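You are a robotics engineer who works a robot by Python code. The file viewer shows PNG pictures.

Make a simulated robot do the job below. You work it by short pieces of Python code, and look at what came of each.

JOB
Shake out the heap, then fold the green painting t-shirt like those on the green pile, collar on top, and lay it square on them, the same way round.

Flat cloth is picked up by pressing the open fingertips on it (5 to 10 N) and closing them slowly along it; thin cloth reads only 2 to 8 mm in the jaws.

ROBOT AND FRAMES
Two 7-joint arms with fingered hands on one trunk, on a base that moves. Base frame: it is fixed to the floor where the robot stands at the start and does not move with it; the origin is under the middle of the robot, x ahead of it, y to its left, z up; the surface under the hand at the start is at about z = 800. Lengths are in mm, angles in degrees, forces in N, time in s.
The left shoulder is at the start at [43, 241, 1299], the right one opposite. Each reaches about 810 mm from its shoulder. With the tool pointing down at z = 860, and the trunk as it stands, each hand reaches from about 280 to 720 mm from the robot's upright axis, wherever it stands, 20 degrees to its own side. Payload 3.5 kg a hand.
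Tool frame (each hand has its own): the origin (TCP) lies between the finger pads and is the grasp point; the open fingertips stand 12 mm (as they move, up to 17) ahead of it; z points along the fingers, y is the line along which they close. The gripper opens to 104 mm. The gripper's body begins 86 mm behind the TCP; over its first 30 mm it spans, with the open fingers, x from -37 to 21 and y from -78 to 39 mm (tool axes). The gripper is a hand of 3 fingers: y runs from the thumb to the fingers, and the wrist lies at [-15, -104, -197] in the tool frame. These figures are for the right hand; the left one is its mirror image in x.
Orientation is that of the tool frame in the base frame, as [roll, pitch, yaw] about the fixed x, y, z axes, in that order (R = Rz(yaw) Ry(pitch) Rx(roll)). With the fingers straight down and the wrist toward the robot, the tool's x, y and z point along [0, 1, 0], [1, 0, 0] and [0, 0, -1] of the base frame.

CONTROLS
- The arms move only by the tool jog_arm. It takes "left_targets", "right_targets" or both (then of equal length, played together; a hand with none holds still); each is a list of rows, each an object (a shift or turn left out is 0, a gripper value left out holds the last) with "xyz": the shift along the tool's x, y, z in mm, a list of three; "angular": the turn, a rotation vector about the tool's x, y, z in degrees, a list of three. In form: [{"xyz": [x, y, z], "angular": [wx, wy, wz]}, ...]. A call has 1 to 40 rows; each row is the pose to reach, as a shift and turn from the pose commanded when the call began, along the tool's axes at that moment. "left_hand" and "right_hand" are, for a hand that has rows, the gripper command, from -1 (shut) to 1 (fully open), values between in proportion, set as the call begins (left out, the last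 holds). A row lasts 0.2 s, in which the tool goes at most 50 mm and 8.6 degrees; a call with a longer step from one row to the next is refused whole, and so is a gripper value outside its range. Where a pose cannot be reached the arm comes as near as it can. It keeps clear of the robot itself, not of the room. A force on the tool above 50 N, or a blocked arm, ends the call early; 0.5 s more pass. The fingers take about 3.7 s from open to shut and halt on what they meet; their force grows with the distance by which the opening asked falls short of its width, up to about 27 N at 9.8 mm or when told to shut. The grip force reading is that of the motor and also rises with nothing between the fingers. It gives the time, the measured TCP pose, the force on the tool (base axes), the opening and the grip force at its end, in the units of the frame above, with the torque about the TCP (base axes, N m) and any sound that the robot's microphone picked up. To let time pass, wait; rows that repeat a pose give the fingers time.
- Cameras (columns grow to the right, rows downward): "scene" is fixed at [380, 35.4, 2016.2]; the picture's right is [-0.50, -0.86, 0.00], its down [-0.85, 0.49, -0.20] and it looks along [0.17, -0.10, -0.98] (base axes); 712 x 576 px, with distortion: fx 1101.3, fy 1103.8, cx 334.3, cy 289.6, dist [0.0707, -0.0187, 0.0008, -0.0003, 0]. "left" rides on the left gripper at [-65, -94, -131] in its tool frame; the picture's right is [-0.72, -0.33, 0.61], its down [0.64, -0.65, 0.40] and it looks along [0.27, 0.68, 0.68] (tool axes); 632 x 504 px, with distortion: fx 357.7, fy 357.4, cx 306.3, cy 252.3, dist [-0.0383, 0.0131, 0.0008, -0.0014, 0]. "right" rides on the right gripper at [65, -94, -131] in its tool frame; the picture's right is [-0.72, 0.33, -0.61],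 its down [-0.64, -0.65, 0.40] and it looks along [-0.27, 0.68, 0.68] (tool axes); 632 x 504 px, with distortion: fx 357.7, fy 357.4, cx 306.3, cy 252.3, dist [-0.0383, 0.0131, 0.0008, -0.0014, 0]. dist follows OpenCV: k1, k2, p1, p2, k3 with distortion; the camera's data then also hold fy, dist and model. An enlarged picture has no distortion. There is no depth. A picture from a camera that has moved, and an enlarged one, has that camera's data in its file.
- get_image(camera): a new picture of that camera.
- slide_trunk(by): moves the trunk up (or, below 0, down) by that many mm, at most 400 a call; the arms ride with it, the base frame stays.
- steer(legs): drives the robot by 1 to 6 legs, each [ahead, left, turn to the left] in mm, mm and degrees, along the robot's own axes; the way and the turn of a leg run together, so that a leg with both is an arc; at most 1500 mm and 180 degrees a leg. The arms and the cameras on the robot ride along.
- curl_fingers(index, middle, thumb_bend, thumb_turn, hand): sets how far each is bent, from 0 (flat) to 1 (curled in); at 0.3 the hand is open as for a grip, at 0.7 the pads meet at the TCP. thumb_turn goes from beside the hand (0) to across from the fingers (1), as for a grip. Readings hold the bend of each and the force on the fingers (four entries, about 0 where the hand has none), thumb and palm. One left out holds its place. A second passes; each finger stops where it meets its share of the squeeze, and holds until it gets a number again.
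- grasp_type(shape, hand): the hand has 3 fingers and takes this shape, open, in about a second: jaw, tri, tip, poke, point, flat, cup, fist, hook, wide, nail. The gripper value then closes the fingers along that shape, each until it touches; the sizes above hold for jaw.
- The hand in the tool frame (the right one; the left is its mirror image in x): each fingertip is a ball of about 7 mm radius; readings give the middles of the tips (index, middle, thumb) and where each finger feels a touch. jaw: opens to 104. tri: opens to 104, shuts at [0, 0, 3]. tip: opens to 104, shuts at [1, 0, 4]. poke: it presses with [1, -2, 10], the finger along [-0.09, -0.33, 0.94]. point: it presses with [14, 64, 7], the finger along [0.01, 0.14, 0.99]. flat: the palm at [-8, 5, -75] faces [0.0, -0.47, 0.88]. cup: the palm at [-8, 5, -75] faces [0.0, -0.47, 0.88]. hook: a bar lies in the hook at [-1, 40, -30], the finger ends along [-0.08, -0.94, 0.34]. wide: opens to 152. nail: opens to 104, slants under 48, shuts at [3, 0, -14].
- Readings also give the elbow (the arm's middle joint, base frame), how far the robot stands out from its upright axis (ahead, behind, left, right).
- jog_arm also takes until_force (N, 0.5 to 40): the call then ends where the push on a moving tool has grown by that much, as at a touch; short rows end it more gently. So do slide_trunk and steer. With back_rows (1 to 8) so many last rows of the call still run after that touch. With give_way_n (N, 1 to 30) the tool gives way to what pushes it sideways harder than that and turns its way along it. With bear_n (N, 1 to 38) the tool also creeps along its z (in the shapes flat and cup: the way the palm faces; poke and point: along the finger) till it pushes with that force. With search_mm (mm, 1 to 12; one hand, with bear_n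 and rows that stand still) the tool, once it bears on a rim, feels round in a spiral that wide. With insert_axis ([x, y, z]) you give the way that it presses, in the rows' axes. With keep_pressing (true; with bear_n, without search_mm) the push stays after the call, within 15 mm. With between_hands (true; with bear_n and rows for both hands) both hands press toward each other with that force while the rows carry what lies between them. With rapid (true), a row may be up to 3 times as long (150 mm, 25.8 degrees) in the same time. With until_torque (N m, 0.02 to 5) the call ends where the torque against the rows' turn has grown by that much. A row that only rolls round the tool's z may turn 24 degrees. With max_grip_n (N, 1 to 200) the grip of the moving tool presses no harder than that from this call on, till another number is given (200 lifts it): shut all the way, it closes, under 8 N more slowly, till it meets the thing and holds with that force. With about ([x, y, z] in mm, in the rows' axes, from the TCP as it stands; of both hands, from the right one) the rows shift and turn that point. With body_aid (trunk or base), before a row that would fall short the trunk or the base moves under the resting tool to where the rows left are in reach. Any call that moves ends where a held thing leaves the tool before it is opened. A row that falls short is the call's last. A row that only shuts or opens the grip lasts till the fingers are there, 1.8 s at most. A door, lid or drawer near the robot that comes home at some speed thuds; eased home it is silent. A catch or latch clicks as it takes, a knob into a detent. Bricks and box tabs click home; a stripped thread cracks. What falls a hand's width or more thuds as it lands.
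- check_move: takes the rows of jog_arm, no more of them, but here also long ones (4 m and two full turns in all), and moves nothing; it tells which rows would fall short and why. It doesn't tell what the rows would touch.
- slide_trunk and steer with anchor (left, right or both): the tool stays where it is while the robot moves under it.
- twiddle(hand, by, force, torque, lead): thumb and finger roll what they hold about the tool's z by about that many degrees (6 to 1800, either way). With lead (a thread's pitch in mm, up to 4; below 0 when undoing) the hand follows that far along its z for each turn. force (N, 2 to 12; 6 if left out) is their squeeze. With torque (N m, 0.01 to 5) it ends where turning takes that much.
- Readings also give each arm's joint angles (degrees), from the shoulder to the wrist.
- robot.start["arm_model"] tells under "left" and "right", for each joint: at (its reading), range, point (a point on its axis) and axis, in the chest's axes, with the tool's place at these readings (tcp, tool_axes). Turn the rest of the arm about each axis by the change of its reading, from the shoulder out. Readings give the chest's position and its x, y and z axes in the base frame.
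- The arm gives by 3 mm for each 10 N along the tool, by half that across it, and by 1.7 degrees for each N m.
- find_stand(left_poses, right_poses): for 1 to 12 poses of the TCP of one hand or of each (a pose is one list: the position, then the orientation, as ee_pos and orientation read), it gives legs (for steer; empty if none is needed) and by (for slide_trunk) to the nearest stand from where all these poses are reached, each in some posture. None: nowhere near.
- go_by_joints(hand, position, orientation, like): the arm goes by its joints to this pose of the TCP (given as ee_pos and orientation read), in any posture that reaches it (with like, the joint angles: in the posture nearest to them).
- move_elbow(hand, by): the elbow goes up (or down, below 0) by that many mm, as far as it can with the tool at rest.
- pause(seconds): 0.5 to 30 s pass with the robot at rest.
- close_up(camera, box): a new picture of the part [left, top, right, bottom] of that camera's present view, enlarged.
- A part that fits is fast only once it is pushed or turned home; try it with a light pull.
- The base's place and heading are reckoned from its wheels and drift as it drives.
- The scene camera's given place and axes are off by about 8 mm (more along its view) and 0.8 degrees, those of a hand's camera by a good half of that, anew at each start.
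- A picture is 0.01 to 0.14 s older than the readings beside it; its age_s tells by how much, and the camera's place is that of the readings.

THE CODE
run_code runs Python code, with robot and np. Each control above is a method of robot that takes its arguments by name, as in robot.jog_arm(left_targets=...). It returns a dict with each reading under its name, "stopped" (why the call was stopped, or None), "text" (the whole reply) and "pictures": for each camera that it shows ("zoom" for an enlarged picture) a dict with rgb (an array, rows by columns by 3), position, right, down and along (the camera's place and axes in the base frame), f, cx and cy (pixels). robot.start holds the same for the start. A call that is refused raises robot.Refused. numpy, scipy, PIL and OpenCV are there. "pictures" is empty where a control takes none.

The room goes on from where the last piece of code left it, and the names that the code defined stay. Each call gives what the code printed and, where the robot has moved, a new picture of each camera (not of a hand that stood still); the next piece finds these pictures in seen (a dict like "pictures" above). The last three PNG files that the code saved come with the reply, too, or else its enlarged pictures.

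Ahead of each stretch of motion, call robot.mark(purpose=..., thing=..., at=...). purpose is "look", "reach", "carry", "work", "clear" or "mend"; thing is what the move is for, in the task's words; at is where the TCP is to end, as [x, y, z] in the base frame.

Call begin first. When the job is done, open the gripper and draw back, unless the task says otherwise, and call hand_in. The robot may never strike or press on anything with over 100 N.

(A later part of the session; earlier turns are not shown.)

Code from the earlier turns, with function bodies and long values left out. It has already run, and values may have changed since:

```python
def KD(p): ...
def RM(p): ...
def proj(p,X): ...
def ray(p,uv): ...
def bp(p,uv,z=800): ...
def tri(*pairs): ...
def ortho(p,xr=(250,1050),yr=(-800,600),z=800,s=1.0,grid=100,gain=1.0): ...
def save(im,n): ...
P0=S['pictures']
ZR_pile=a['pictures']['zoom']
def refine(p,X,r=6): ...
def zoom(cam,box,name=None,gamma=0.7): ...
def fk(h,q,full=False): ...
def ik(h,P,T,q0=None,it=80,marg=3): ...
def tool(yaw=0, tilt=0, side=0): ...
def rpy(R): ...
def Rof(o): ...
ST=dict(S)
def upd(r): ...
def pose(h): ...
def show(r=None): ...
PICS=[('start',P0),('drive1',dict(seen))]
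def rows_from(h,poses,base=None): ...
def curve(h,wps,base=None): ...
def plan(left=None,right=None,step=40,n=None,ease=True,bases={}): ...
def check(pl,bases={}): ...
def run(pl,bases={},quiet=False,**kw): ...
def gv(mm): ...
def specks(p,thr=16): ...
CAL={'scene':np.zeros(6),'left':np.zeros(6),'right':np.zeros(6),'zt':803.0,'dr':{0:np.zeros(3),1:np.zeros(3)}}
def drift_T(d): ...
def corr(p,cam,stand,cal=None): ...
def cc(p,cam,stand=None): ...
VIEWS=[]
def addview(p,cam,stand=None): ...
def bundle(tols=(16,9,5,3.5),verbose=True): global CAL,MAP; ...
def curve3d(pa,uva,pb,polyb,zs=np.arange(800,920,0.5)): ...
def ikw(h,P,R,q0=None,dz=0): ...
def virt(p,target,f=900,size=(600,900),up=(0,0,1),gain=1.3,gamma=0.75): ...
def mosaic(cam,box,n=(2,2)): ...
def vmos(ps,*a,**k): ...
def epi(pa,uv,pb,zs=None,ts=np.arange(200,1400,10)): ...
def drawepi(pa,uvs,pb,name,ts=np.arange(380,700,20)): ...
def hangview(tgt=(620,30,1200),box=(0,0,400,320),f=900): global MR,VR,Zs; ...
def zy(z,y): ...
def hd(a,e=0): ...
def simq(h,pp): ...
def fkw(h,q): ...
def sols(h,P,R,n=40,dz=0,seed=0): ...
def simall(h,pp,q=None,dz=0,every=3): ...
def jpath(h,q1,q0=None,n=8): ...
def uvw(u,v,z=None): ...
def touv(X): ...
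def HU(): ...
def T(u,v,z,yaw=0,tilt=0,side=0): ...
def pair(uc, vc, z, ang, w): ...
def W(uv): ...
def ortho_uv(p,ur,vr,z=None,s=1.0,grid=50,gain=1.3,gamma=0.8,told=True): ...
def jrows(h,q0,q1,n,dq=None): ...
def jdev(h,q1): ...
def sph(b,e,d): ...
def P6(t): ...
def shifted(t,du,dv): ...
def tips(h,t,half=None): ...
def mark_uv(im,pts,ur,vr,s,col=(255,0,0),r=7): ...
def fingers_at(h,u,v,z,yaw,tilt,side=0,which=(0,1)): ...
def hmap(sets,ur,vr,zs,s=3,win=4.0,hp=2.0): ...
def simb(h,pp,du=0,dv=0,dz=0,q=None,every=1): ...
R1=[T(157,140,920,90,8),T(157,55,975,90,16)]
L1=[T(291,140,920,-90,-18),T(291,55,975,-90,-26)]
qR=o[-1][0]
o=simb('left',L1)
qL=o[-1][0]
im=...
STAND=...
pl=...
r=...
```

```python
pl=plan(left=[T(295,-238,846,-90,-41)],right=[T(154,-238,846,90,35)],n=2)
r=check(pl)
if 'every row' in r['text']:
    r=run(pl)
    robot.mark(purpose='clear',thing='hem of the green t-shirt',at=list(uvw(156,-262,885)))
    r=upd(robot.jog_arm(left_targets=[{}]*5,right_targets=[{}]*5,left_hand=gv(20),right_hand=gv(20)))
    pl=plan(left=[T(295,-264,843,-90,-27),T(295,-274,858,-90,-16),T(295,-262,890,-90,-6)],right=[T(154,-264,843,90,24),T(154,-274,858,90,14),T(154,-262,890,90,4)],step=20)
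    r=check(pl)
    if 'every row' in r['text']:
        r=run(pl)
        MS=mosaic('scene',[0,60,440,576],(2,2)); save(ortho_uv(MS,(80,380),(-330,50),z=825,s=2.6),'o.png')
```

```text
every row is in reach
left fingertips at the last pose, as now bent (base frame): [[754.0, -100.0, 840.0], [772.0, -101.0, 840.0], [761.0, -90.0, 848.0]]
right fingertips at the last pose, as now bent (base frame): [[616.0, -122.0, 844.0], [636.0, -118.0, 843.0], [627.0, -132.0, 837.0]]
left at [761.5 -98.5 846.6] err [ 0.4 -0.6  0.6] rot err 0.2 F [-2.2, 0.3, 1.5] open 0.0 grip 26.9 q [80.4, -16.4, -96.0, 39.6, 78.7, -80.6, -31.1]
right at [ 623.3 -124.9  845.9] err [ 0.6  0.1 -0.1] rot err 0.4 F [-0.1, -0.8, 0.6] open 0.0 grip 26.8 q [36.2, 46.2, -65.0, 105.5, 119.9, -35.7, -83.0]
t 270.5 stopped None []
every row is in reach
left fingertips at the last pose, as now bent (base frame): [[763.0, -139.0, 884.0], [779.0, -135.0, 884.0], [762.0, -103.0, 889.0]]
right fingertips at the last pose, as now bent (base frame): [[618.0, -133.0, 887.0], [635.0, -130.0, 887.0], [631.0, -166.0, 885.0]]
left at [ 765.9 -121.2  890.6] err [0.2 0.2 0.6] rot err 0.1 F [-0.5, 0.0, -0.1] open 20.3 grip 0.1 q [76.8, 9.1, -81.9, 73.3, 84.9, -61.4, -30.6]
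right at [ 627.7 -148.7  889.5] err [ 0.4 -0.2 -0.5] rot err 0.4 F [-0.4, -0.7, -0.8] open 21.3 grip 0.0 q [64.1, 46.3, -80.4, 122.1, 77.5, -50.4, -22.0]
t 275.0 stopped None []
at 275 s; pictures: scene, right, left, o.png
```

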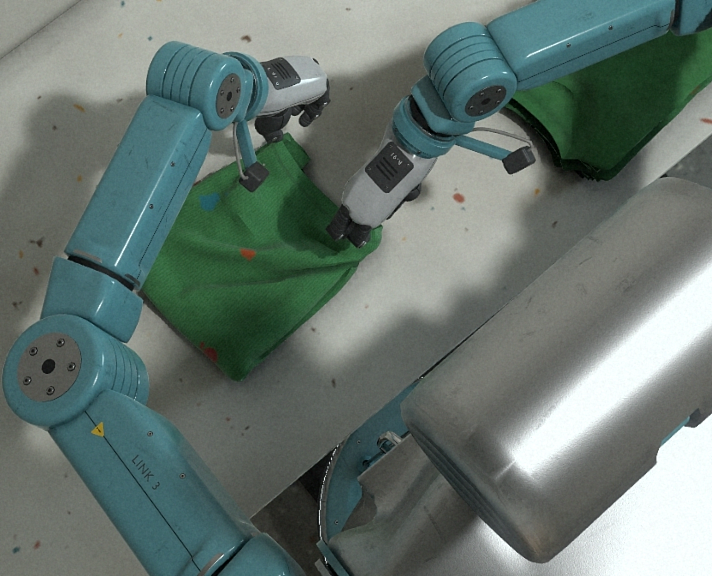

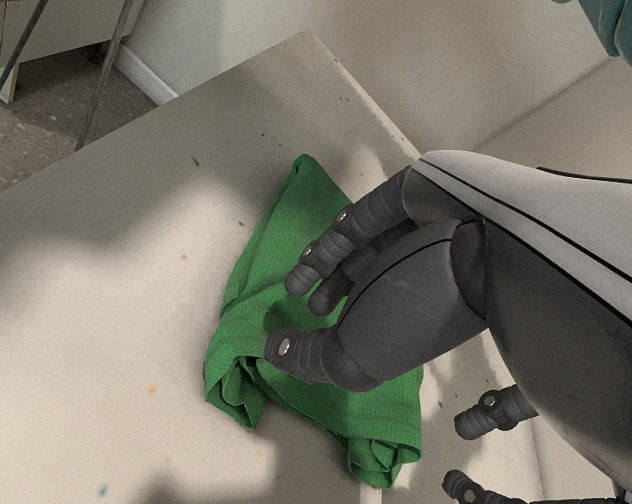

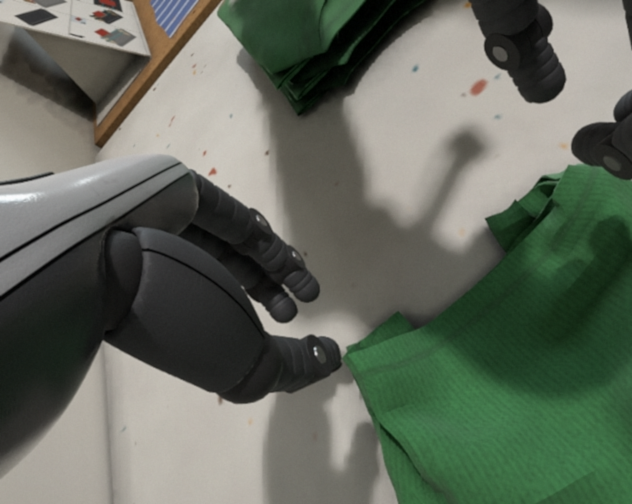

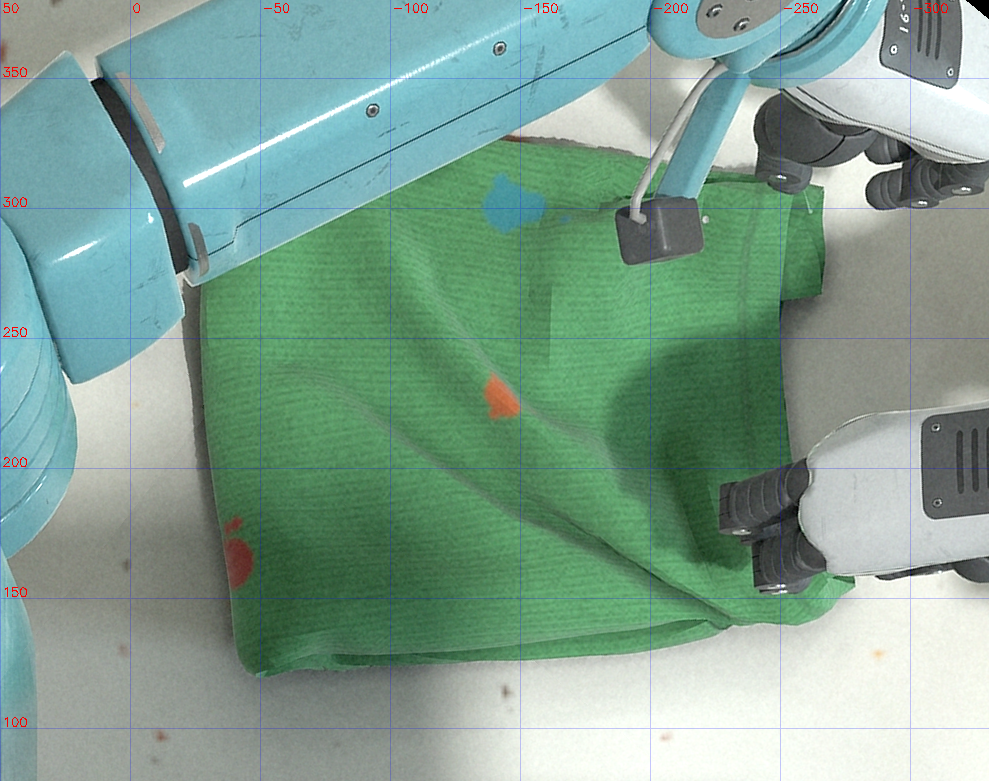

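```python
p=cc(seen['left'],'left')
for uv in ((99,147),(160,72),(222,0)): print(uv,touv(bp(p,uv,803)).round(0))
ZT=cc(zoom('left',[0,0,300,240],'l.png'),'left')
ZP=cc(zoom('left',[200,0,440,192],'l2.png'),'left')
print([ (type(x),list(x.keys()) if isinstance(x,dict) else None) for x in PICS], list(P0.keys()))
ims=[]
for v_ in VIEWS:
    if v_['cam']!='scene':
        q=cc(v_['p'],v_['cam'],v_['stand']);uv=proj(q,uvw(200,-850,820)[None])[0]
        if 0<uv[0]<632 and 0<uv[1]<504 and (uvw(200,-850,820)-q['position'])@q['along']>0: print(v_['cam'],v_['stand'],uv.round(0),touv(q['position']).round(0));ims.append(v_['p']['rgb'])
if ims: save(np.hstack(ims[:3]),'o.png')
```

```text
(99, 147) [ 575. -911.  803.]
(160, 72) [ 381. -907.  803.]
(222, 0) [ 216. -895.  803.]
[(<class 'tuple'>, None), (<class 'tuple'>, None), (<class 'tuple'>, None)] ['scene', 'right', 'left']
right 0 [467. 400.] [ -74. -182. 1217.]
at 275 s; pictures: l.png, l2.png, o.png
```

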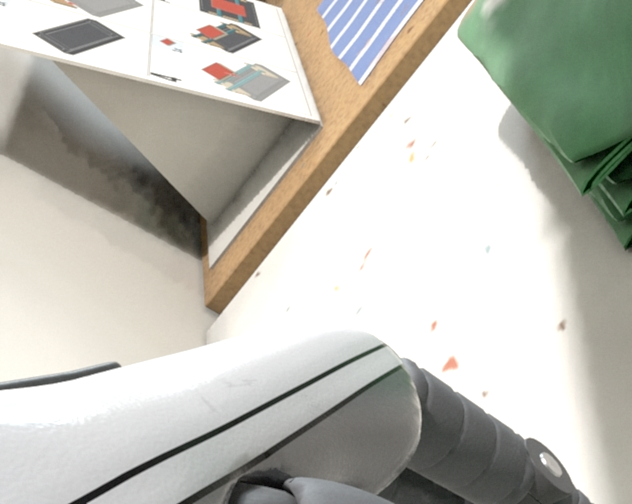

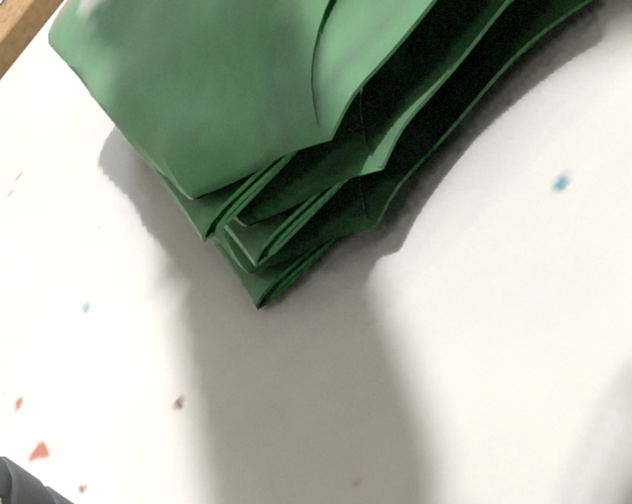

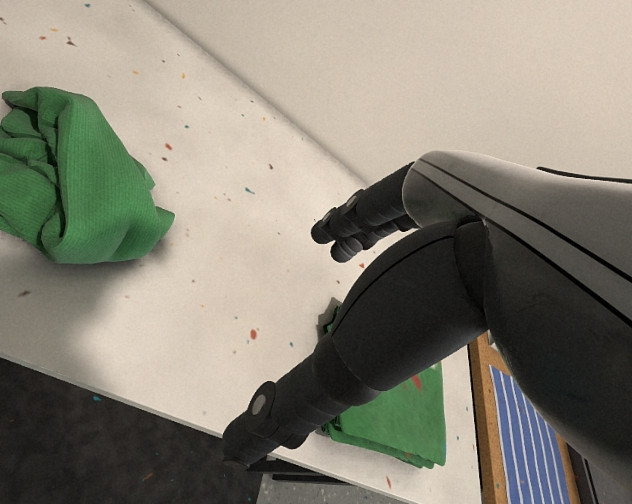

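```python
robot.mark(purpose='reach',thing='folded green t-shirt, at its fold',at=list(uvw(150,-58,828)))
pl=plan(left=[T(300,-150,905,-90,6),T(304,-42,878,-90,21)],right=[T(152,-160,905,90,-8),T(150,-54,878,90,-21)],step=38)
r=check(pl)
if 'every row' in r['text']:
    r=run(pl,left_hand=gv(46),right_hand=gv(48))
    MS=mosaic('scene',[60,100,400,420],(2,2));ML=mosaic('left',[150,0,632,450],(2,2))
    a=ortho_uv(MS,(90,370),(-300,20),z=825,s=2.4);b=ortho_uv(ML,(90,370),(-300,20),z=825,s=2.4,gain=1.7);save(np.hstack([a,b]),'o.png')
```

```text
every row is in reach
left fingertips at the last pose, as now bent (base frame): [[729.0, 78.0, 880.0], [746.0, 81.0, 880.0], [729.0, 112.0, 868.0]]
right fingertips at the last pose, as now bent (base frame): [[575.0, 68.0, 869.0], [591.0, 71.0, 869.0], [587.0, 37.0, 883.0]]
left at [732.3  95.7 877.1] err [ 0.1 -0.5 -0.9] rot err 0.2 F [0.4, 0.1, -0.1] open 44.1 grip 0.1 q [55.0, 43.9, -58.7, 77.6, 119.1, -63.2, -80.5]
right at [583.3  54.6 879.1] err [-0.1 -0.2  1.1] rot err 0.4 F [0.7, -0.5, -0.2] open 46.5 grip 0.1 q [75.2, -10.3, -89.7, 81.4, 68.4, -74.8, 1.0]
t 276.9 stopped None []
at 277 s; pictures: scene, right, left, o.png
```

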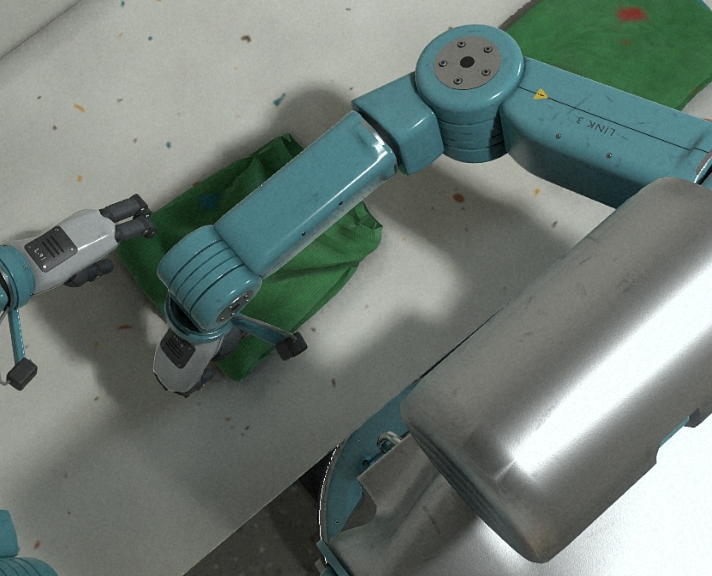

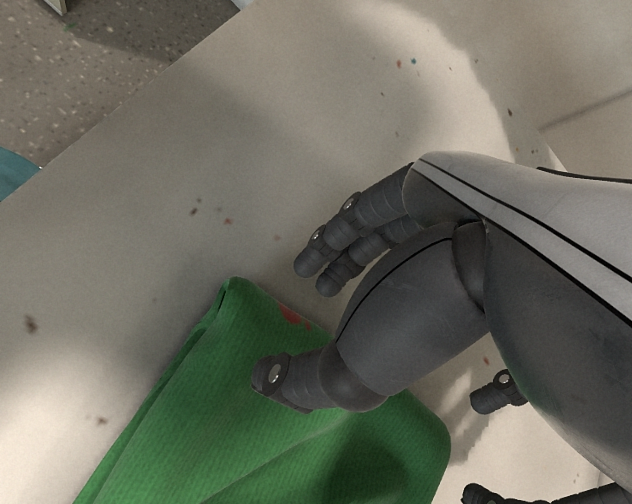

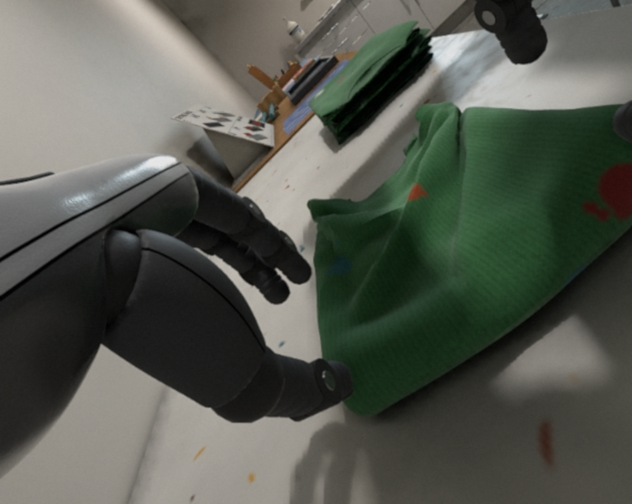

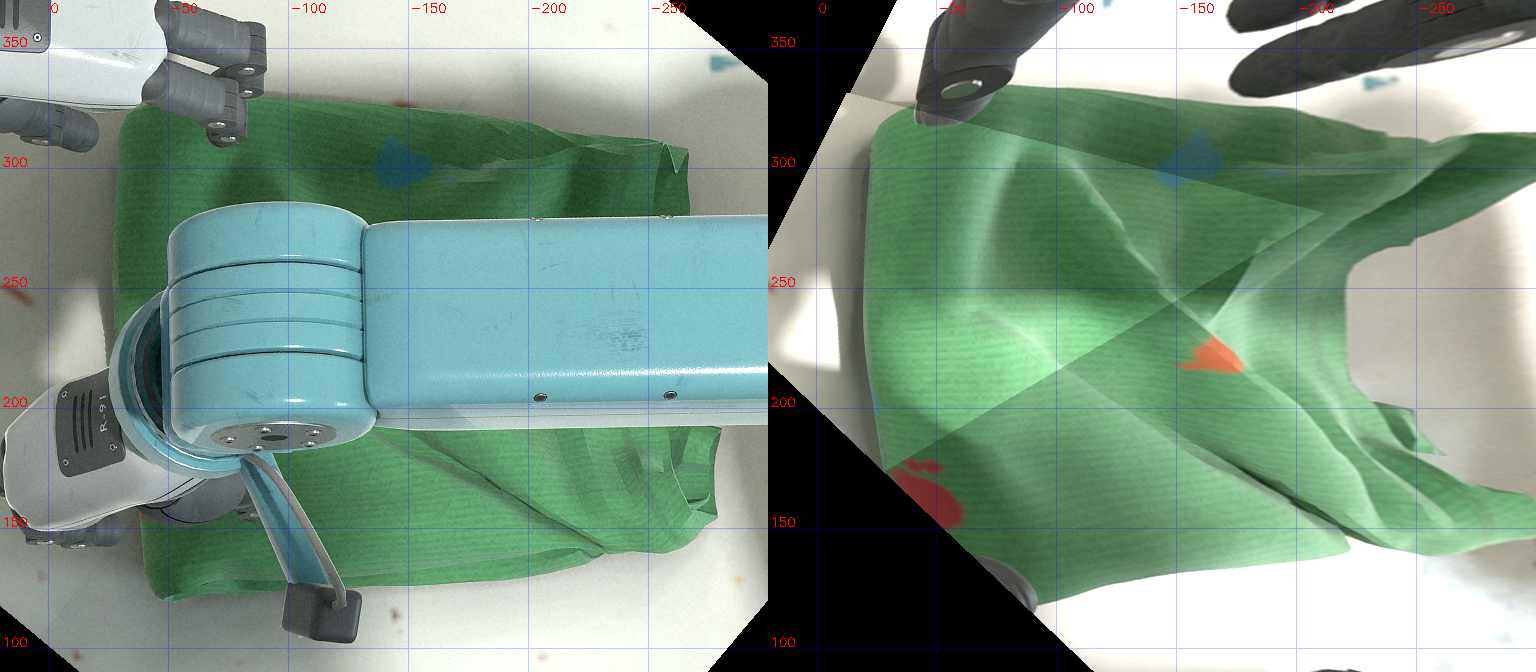

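```python
MR=mosaic('right',[120,240,480,504],(2,2))
ur,vr=(110,350),(-150,-10)
Z,Cf=hmap([ML,MS,MR],ur,vr,np.arange(802,865,0.5))
Z2,Cf2=hmap([MS,MR],ur,vr,np.arange(802,865,0.5))
for ZZ,CC in((Z,Cf),(Z2,Cf2)):
    print('     ',*['%4d'%v for v in range(-25,-140,-10)])
    for u in range(330,115,-15):
        print('%4d '%u,*[('%4.0f'%ZZ[int((ur[1]-u)*3),int((vr[1]-v)*3)] if CC[int((ur[1]-u)*3),int((vr[1]-v)*3)]>0.3 else '   .') for v in range(-25,-140,-10)])
pl_=cc(seen['left'],'left')
for uv in ((375,415),(450,373),(520,328),(580,278)): print(uv,[touv(bp(pl_,uv,z)).round(0).tolist() for z in (804,810,815)])
ZS=cc(zoom('scene',[190,330,290,400],'s.png'),'scene');ZR=cc(zoom('right',[150,250,330,390],'r.png'),'right')
```

```text
-25  -35  -45  -55  -65  -75  -85  -95 -105 -115 -125 -135
 330     .    .    .    .    .    .    .    .    .    .  813  812
 315     .    .    .    .  839  838    .  838  837  837  838    .
 300     .  846    .    .    .    .    .    .    .    .    .    .
 285     .    .    .    .    .    .    .    .    .    .    .    .
 270     .  822    .    .    .    .    .    .  864  863  864    .
 255     .  824    .    .    .    .    .    .    .    .    .    .
 240     .    .    .  835    .    .    .    .  807    .  862    .
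 225     .    .    .  859    .  816    .    .    .    .    .    .
 210     .    .    .  849  848    .    .    .    .    .    .    .
 195     .    .  828    .    .    .    .  816  804    .    .    .
 180     .    .  820    .    .  828    .  844  838    .  834  838
 165     .    .    .    .    .  818    .    .    .    .  862  837
 150     .    .  824    .  849  846  844    .    .  847  846  845
 135     .    .    .  846  848  847  845    .    .    .  838  834
 120     .    .    .  840    .    .  852    .    .    .    .    .
       -25  -35  -45  -55  -65  -75  -85  -95 -105 -115 -125 -135
 330     .    .    .    .    .    .    .    .    .    .    .    .
 315     .  814  826    .    .    .    .    .    .    .    .    .
 300     .    .    .    .    .    .    .    .    .    .    .    .
 285     .    .    .  852    .    .    .    .    .    .    .    .
 270     .  829    .    .    .    .    .  802  804    .    .    .
 255     .    .    .    .    .    .    .    .    .    .    .    .
 240     .    .    .    .    .    .    .    .  808    .    .    .
 225     .    .    .    .    .    .  819    .    .    .    .    .
 210     .    .    .    .    .    .    .    .    .    .    .    .
 195     .    .    .    .    .    .    .    .    .    .    .    .
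 180     .    .    .    .    .    .    .    .    .  843  836  836
 165     .    .    .    .    .    .    .    .  848  848  836  836
 150     .    .  824    .  825  846    .    .    .  844  844  842
 135     .    .    .  846  848  847  845    .    .    .  838  834
 120     .    .    .  840    .    .  852    .    .    .    .    .
(375, 415) [[321.0, -39.0, 804.0], [318.0, -34.0, 810.0], [316.0, -30.0, 815.0]]
(450, 373) [[273.0, -35.0, 804.0], [272.0, -30.0, 810.0], [271.0, -27.0, 815.0]]
(520, 328) [[233.0, -34.0, 804.0], [233.0, -29.0, 810.0], [234.0, -26.0, 815.0]]
(580, 278) [[198.0, -38.0, 804.0], [200.0, -33.0, 810.0], [201.0, -29.0, 815.0]]
at 277 s; pictures: s.png, r.png
```

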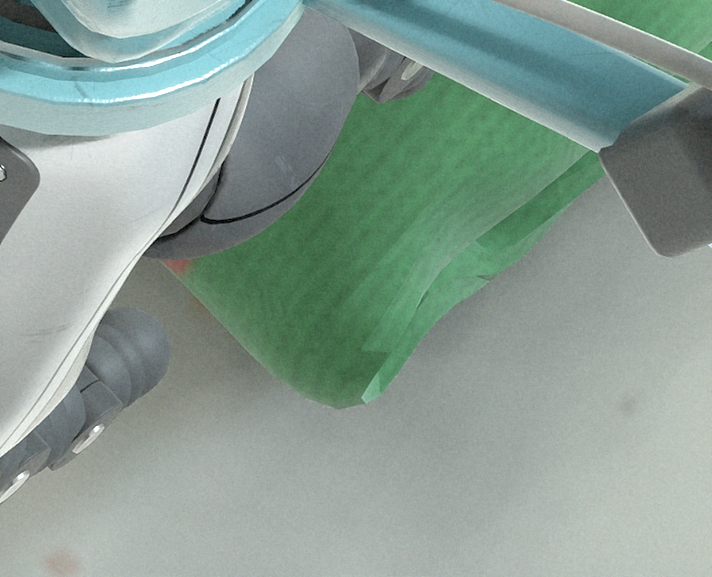

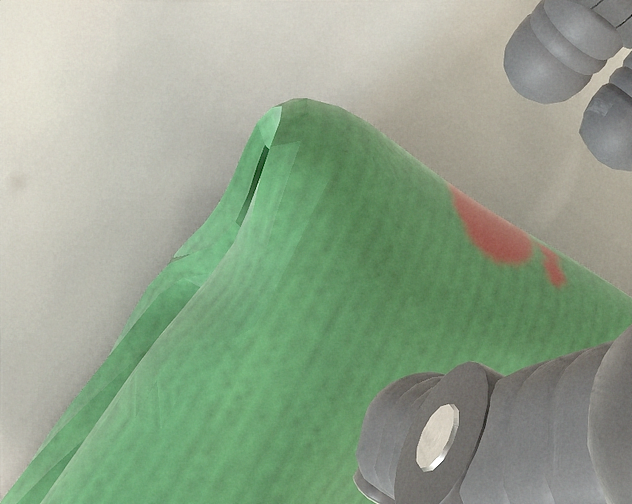

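```python
tR=fingers_at('right',152.5,-30,814,90,-24);tL=fingers_at('left',302,-22,814,-90,22,which=(2,))
tL=(tL[0]+uvw(0,3,0)-uvw(0,0,0),tL[1])
print(touv(tR[0]),touv(tL[0]))
up=np.array([0,0,26.])
pl=plan(left=[(tL[0]+up,tL[1]),tL],right=[(tR[0]+up,tR[1]),tR],step=18)
r=check(pl)
if 'every row' in r['text']:
    r=run(pl,left_hand=gv(39),right_hand=gv(49))
    print(touv(tips('left',pose('left'))).round(1),touv(tips('right',pose('right'))).round(1))
```

```text
[149.95       -56.86566449 830.12098234] [302.1        -46.50836426 828.13399787]
every row is in reach
left fingertips at the last pose, as now bent (base frame): [[731.0, 62.0, 836.0], [747.0, 65.0, 836.0], [726.0, 119.0, 814.0]]
right fingertips at the last pose, as now bent (base frame): [[573.0, 77.0, 814.0], [590.0, 81.0, 814.0], [590.0, 22.0, 840.0]]
left at [731.3  91.  828.2] err [ 0.1 -0.4  0.1] rot err 0.1 F [0.9, 0.6, 0.5] open 39.5 grip 0.1 q [50.8, 39.3, -58.0, 69.3, 119.5, -63.3, -88.5]
right at [584.3  52.2 830.1] err [ 0.4  0.2 -0. ] rot err 0.4 F [0.8, -0.6, 0.1] open 48.6 grip 0.1 q [69.4, -12.5, -92.1, 74.6, 63.5, -73.7, -2.3]
t 278.1 stopped None []
[[296.3 -72.5 834.5]
 [313.7 -72.8 834.5]
 [301.8 -23.3 814.9]] [[144.  -29.4 813. ]
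 [160.3 -29.3 813.1]
 [150.6 -87.9 840.3]]
at 278 s; pictures: scene, right, left
```

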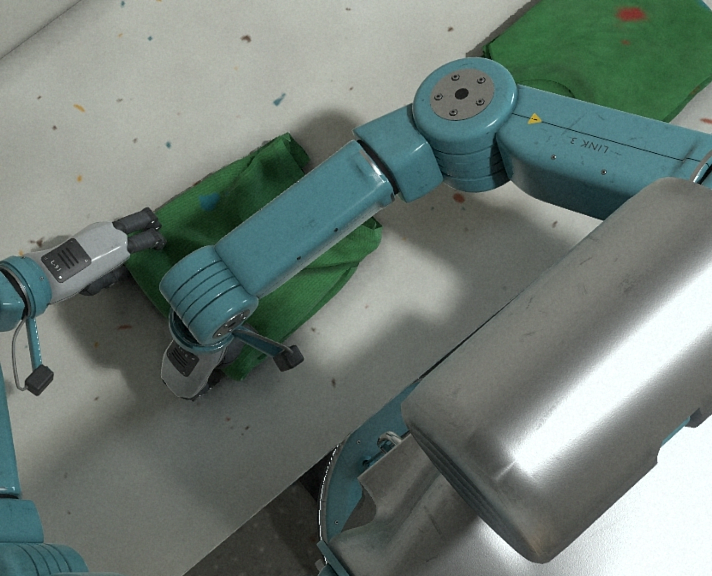

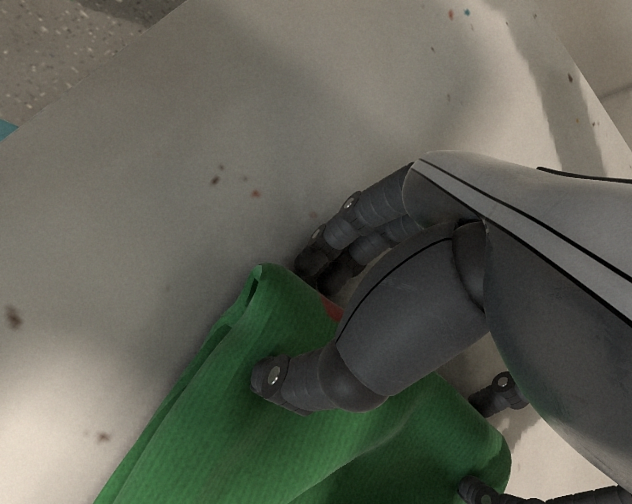

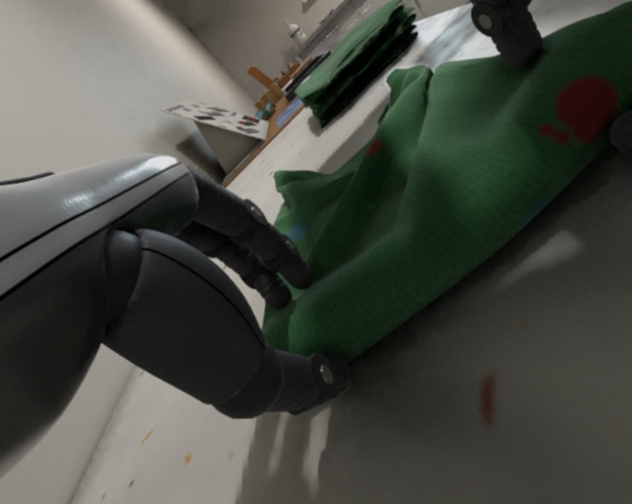

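```python
robot.mark(purpose='carry',thing='folded green t-shirt, onto the green pile',at=list(uvw(69,-700,888)))
r=upd(robot.jog_arm(left_targets=[{}]*9,right_targets=[{}]*9,left_hand=-1,right_hand=-1));show()
def simC(stages):
    qs={h:ST[h+'_joint angles'] for h in('left','right')}
    for (uR,v,z,lean,du,dv,dz) in stages:
        print((uR,v,z,lean,du,dv,dz))
        qs['right']=simb('right',[T(uR,v,z,90,lean)],du,dv,dz,q=qs['right'])[-1][0]
        qs['left']=simb('left',[T(uR+152,v,z,-90,-lean)],du,dv,dz,q=qs['left'])[-1][0]
simC([(150,-75,900,-10,0,0,0),(150,-120,980,0,0,0,0),(150,-120,1130,0,0,0,150),(69,-490,1130,0,-70,-400,150),(69,-490,1100,0,-70,-400,150),(69,-560,1040,12,-70,-400,150),(69,-640,970,25,-70,-400,150),(69,-700,888,38,-70,-400,150)])
print();simC([(69,-490,1130,0,-70,-470,60),(69,-560,1040,12,-70,-470,60),(69,-640,970,25,-70,-470,60),(69,-700,888,38,-70,-470,60)])
```

```text
left [731.2, 91.1, 828.5] [158.0, 0.1, 11.1] F [-0.1, 0.3, 1.0] open 0.0 grip 26.8 q [50.8, 39.4, -58.0, 69.5, 119.5, -63.2, -88.4] elb [446.0, 299.0, 1046.0]
right [584.3, 52.3, 830.3] [-156.3, 0.3, -168.9] F [1.3, 0.0, 0.3] open 0.0 grip 27.3 q [69.5, -12.5, -92.1, 74.7, 63.4, -73.6, -2.2] elb [619.0, -239.0, 1081.0]
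t 282.3 stopped None base [281.2, -153.5, 10.7] chest [321.7, -144.8, 1216.7] [-311.0, 443.0]
(150, -75, 900, -10, 0, 0, 0)
   0 [150, -75, 900] [72, 1, -84, 97, 65, -70, 2] 0.1 elb [147, -422, 1088] wr [164, -143, 1111]
   0 [302, -75, 900] [64, 42, -66, 87, 106, -61, -61] 0.0 elb [87, 221, 1092] wr [317, 62, 1075]
(150, -120, 980, 0, 0, 0, 0)
   0 [150, -120, 980] [74, 15, -75, 114, 71, -69, 3] 0.1 elb [150, -495, 1106] wr [165, -224, 1176]
   0 [302, -120, 980] [79, 35, -71, 92, 98, -69, -39] 0.2 elb [130, 189, 1141] wr [317, -15, 1176]
(150, -120, 1130, 0, 0, 0, 150)
   0 [150, -120, 1130] [74, 15, -75, 114, 71, -69, 3] 0.0 elb [150, -495, 1256] wr [165, -224, 1326]
   0 [302, -120, 1130] [79, 35, -71, 92, 98, -69, -39] 0.0 elb [130, 190, 1292] wr [317, -15, 1326]
(69, -490, 1130, 0, -70, -400, 150)
   0 [69, -490, 1130] [75, 10, -76, 111, 69, -70, 6] 0.0 elb [84, -865, 1256] wr [83, -594, 1326]
   0 [221, -490, 1130] [78, 41, -70, 96, 100, -69, -41] 0.0 elb [43, -184, 1292] wr [236, -385, 1326]
(69, -490, 1100, 0, -70, -400, 150)
   0 [69, -490, 1100] [72, 10, -79, 110, 66, -67, 5] 0.0 elb [77, -868, 1240] wr [83, -594, 1296]
   0 [221, -490, 1100] [75, 41, -72, 95, 98, -67, -43] 0.0 elb [40, -186, 1280] wr [236, -385, 1296]
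(69, -560, 1040, 12, -70, -400, 150)
   0 [69, -560, 1040] [59, 31, -80, 118, 66, -47, -11] 0.1 elb [19, -974, 1200] wr [83, -703, 1210]
   0 [221, -560, 1040] [77, 24, -82, 86, 84, -67, -31] 0.1 elb [79, -267, 1269] wr [235, -498, 1254]
(69, -640, 970, 25, -70, -400, 150)
   0 [69, -640, 970] [46, 48, -79, 109, 105, -28, -67] 0.3 elb [-53, -1045, 1192] wr [83, -817, 1104]
   0 [221, -640, 970] [75, -2, -90, 58, 77, -69, -29] 0.1 elb [86, -400, 1253] wr [235, -629, 1192]
(69, -700, 888, 38, -70, -400, 150)
   0 [69, -700, 888] [24, 42, -59, 80, 137, -52, -117] 0.1 elb [-113, -1023, 1137] wr [84, -904, 978]
   0 [221, -700, 888] [65, -20, -90, 32, 63, -64, -33] 38.3 elb [38, -491, 1221] wr [201, -695, 1120]

(69, -490, 1130, 0, -70, -470, 60)
   0 [69, -490, 1130] [84, -7, -68, 97, 74, -78, 8] 0.1 elb [93, -851, 1216] wr [84, -594, 1326]
   0 [221, -490, 1130] [84, 48, -62, 95, 109, -82, -43] 0.0 elb [26, -222, 1239] wr [236, -385, 1326]
(69, -560, 1040, 12, -70, -470, 60)
   0 [69, -560, 1040] [65, 16, -71, 116, 65, -61, 1] 0.0 elb [59, -968, 1125] wr [84, -702, 1210]
   0 [221, -560, 1040] [82, 35, -73, 95, 92, -78, -33] 0.1 elb [64, -281, 1216] wr [236, -498, 1254]
(69, -640, 970, 25, -70, -470, 60)
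   0 [69, -640, 970] [50, 38, -72, 120, 78, -37, -29] 0.3 elb [-19, -1078, 1094] wr [83, -817, 1104]
   0 [221, -640, 970] [82, 14, -84, 80, 80, -79, -24] 0.2 elb [97, -385, 1199] wr [236, -628, 1192]
(69, -700, 888, 38, -70, -470, 60)
   0 [69, -700, 888] [28, 43, -60, 103, 122, -38, -90] 0.4 elb [-99, -1100, 1058] wr [83, -903, 979]
   0 [221, -700, 888] [77, -11, -93, 47, 74, -78, -29] 0.3 elb [78, -516, 1174] wr [236, -738, 1107]
at 282 s; pictures: scene, right, left
```

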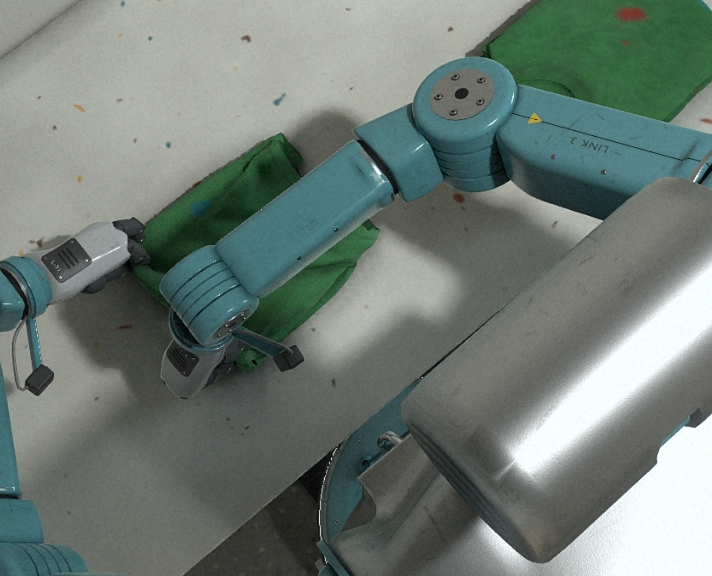

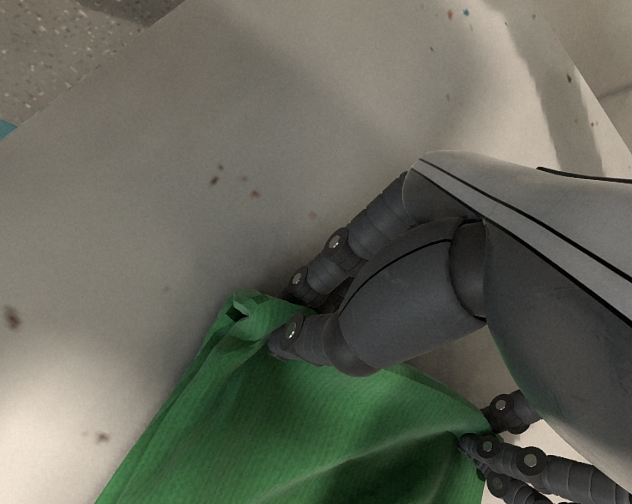

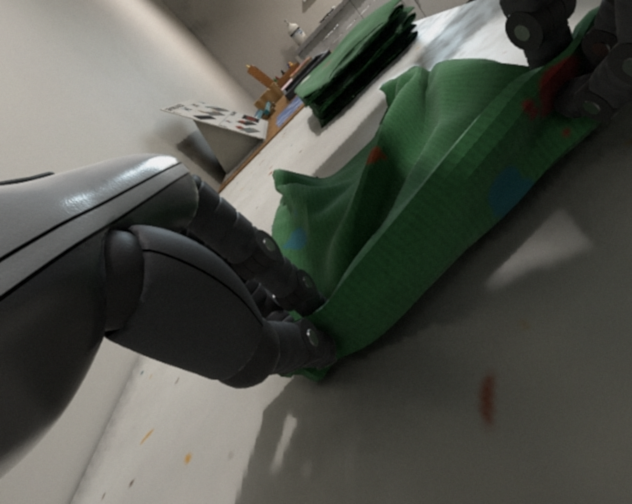

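```python
pl=plan(left=[T(302,-58,890,-90,12),T(302,-88,985,-90,3),T(302,-130,1075,-90,0)],right=[T(150,-64,890,90,-13),T(150,-90,985,90,-3),T(150,-130,1075,90,0)],step=24)
r=check(pl)
if 'every row' in r['text']:
    r=run(pl)
    r=upd(robot.pause(seconds=0.5));print(ST['left_mean force'],ST['right_mean force'])
    ZL=cc(zoom('left',[232,100,632,504],'l.png'),'left');ZR=cc(zoom('right',[132,104,632,504],'r.png'),'right')
```

```text
every row is in reach
left fingertips at the last pose, as now bent (base frame): [[742.0, 8.0, 1071.0], [760.0, 11.0, 1070.0], [745.0, 25.0, 1071.0]]
right fingertips at the last pose, as now bent (base frame): [[592.0, -18.0, 1071.0], [605.0, -13.0, 1070.0], [601.0, -32.0, 1071.0]]
left at [ 747.2   10.4 1074.9] err [ 0.   0.9 -0.1] rot err 0.4 F [-0.2, 0.1, -0.2] open 0.0 grip 26.8 q [88.6, 32.8, -67.0, 90.6, 103.5, -77.1, -33.4]
right at [ 597.5  -18.4 1075.6] err [-0.5  1.3  0.6] rot err 0.5 F [0.4, -0.3, -1.0] open 0.0 grip 27.2 q [85.6, 14.1, -67.1, 114.3, 83.4, -76.3, 7.0]
t 285.2 stopped None []
[-0.32, 0.27, -0.74] [0.31, -0.63, -0.77]
at 287 s; pictures: scene, right, left, l.png, r.png
```

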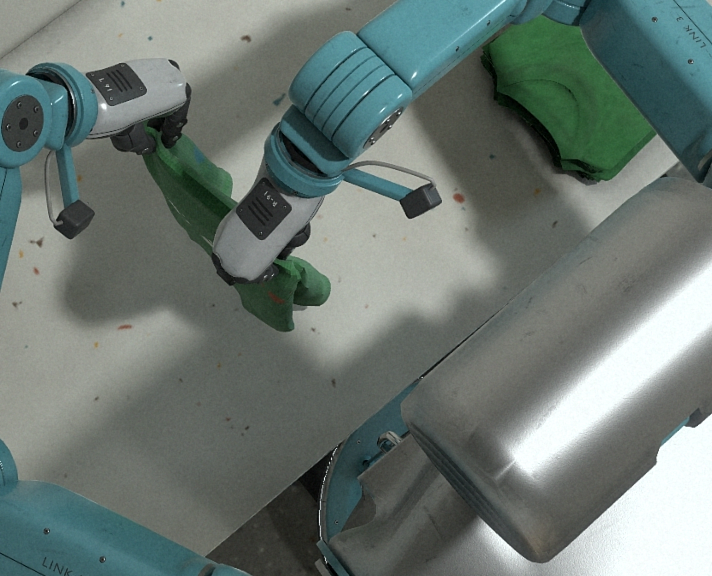

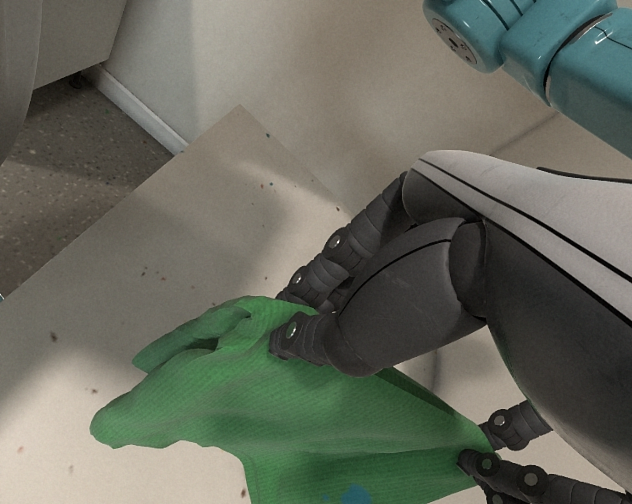

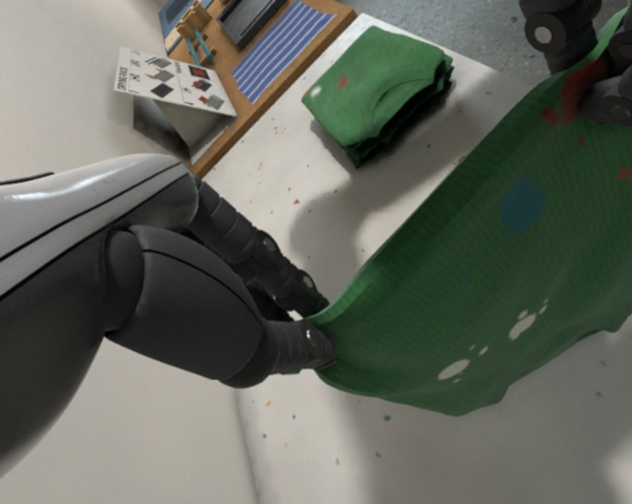

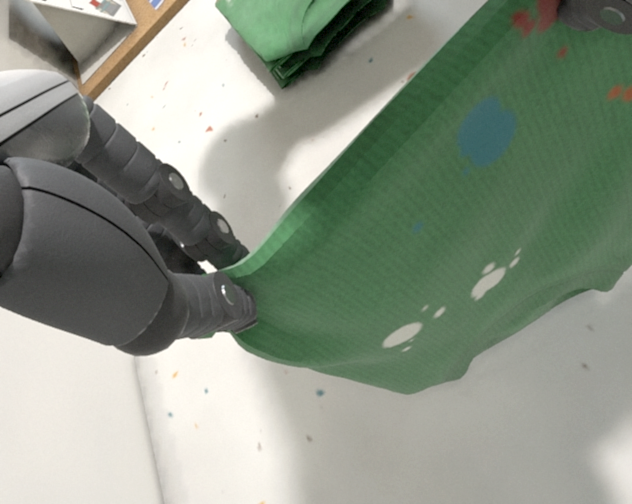

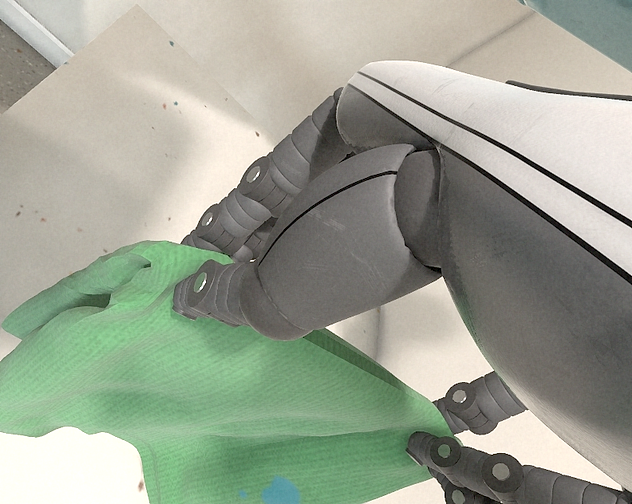

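```python
ZP=cc(zoom('left',[285,10,475,175],'l2.png'),'left')
ZN=cc(zoom('left',[420,270,632,440],'l.png'),'left')
ZS=cc(zoom('scene',[120,100,360,350],'s.png'),'scene')
print(touv(ZN['position']))
for z in (820,830,840,850,860):
    a=touv(bp(ZL,(467,372),z));b=touv(bp(ZL,(607,291),z));print(z,a.round(0),b.round(0),np.linalg.norm(a-b).round(0),touv(bp(ZL,(408,393),z+35)).round(0))
pr_=cc(seen['right'],'right')
for z in (830,850,870): print(z,[touv(bp(pr_,uv,z)).round(0).tolist() for uv in ((133,362),(92,430),(170,447),(240,460))])
```

```text
[ 238.81828476  -37.15490341 1201.31553455]
820 [ 274. -108.  820.] [ 168. -106.  820.] 106.0 [ 312. -109.  855.]
830 [ 273. -106.  830.] [ 170. -104.  830.] 103.0 [ 310. -107.  865.]
840 [ 272. -104.  840.] [ 172. -102.  840.] 100.0 [ 308. -105.  875.]
850 [ 271. -102.  850.] [ 174. -100.  850.] 97.0 [ 306. -103.  885.]
860 [ 270. -100.  860.] [176. -99. 860.] 95.0 [ 304. -101.  895.]
830 [[128.0, -114.0, 830.0], [134.0, -178.0, 830.0], [202.0, -159.0, 830.0], [274.0, -138.0, 830.0]]
850 [[125.0, -120.0, 850.0], [131.0, -180.0, 850.0], [196.0, -163.0, 850.0], [264.0, -143.0, 850.0]]
870 [[123.0, -126.0, 870.0], [129.0, -182.0, 870.0], [189.0, -166.0, 870.0], [254.0, -147.0, 870.0]]
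at 287 s; pictures: l2.png, l.png, s.png
```

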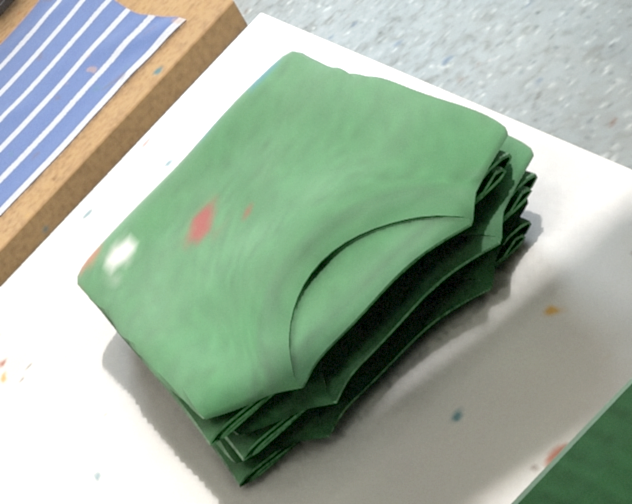

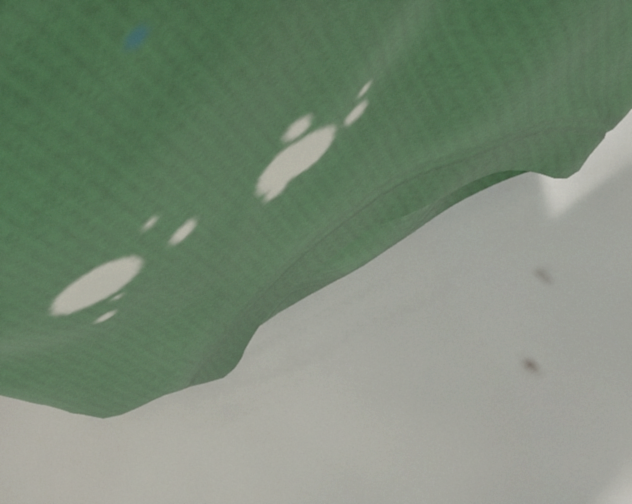

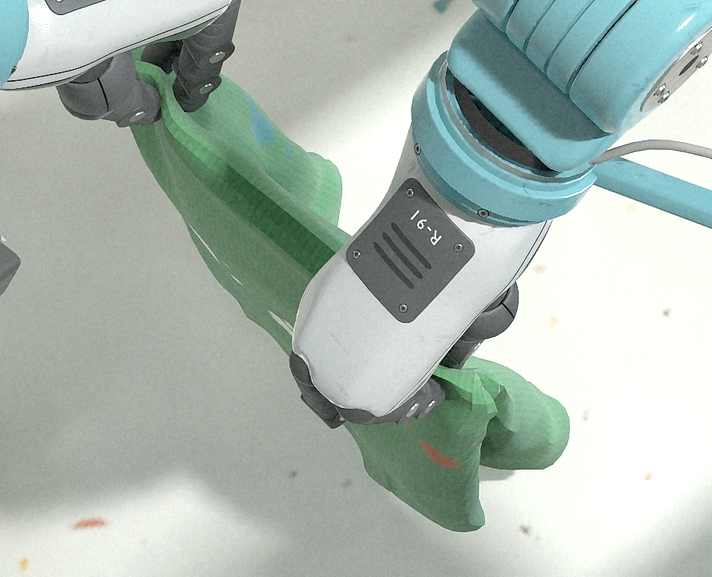

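```python
print('hang')
for nm,a,b in (('far neck',(228,377),(243,313)),('near neck',(570,178),(365,470)),('far shoulder',(106,417),(211,268)),('white1',(97,285),(225,255)),('white2',(296,160),(283,325))):
    X,e=tri((ZN,a),(ZS,b));print(nm,touv(X).round(0),e)
X,e=tri((pr_,(133,362)),(ZS,(478,530)));print('near shoulder',touv(X).round(0),e)
X,e=tri((pr_,(92,430)),(ZS,(560,455)));print('near hem',touv(X).round(0),e)
ZSP=cc(zoom('scene',[470,0,712,196],'s.png'),'scene')
S0=cc(P0['scene'],'scene',0)
print(type(ZR_pile))
a=ortho_uv(ZP,(20,270),(-760,-440),z=860,s=2.3,grid=20);b=ortho_uv(S0,(20,270),(-760,-440),z=860,s=2.3,grid=20)
c=ortho_uv(cc(ZR_pile,'right',0) if isinstance(ZR_pile,dict) else ZR_pile,(20,270),(-760,-440),z=860,s=2.3,grid=20);d=ortho_uv(ZSP,(20,270),(-760,-440),z=860,s=2.3,grid=20)
save(np.vstack([np.hstack([a,b]),np.hstack([c,d])]),'o.png')
```

```text
hang
far neck [ 277. -106.  847.] [0.7, 0.7]
near neck [ 177. -102.  864.] [0.3, 0.3]
far shoulder [ 308. -110.  849.] [6.2, 6.2]
white1 [ 273. -111.  959.] [3.6, 3.6]
white2 [ 227. -108.  968.] [0.4, 0.4]
near shoulder [ 123. -124.  863.] [1.0, 1.0]
near hem [ 131. -179.  837.] [1.9, 1.9]
<class 'dict'>
at 287 s; pictures: s.png, o.png
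```

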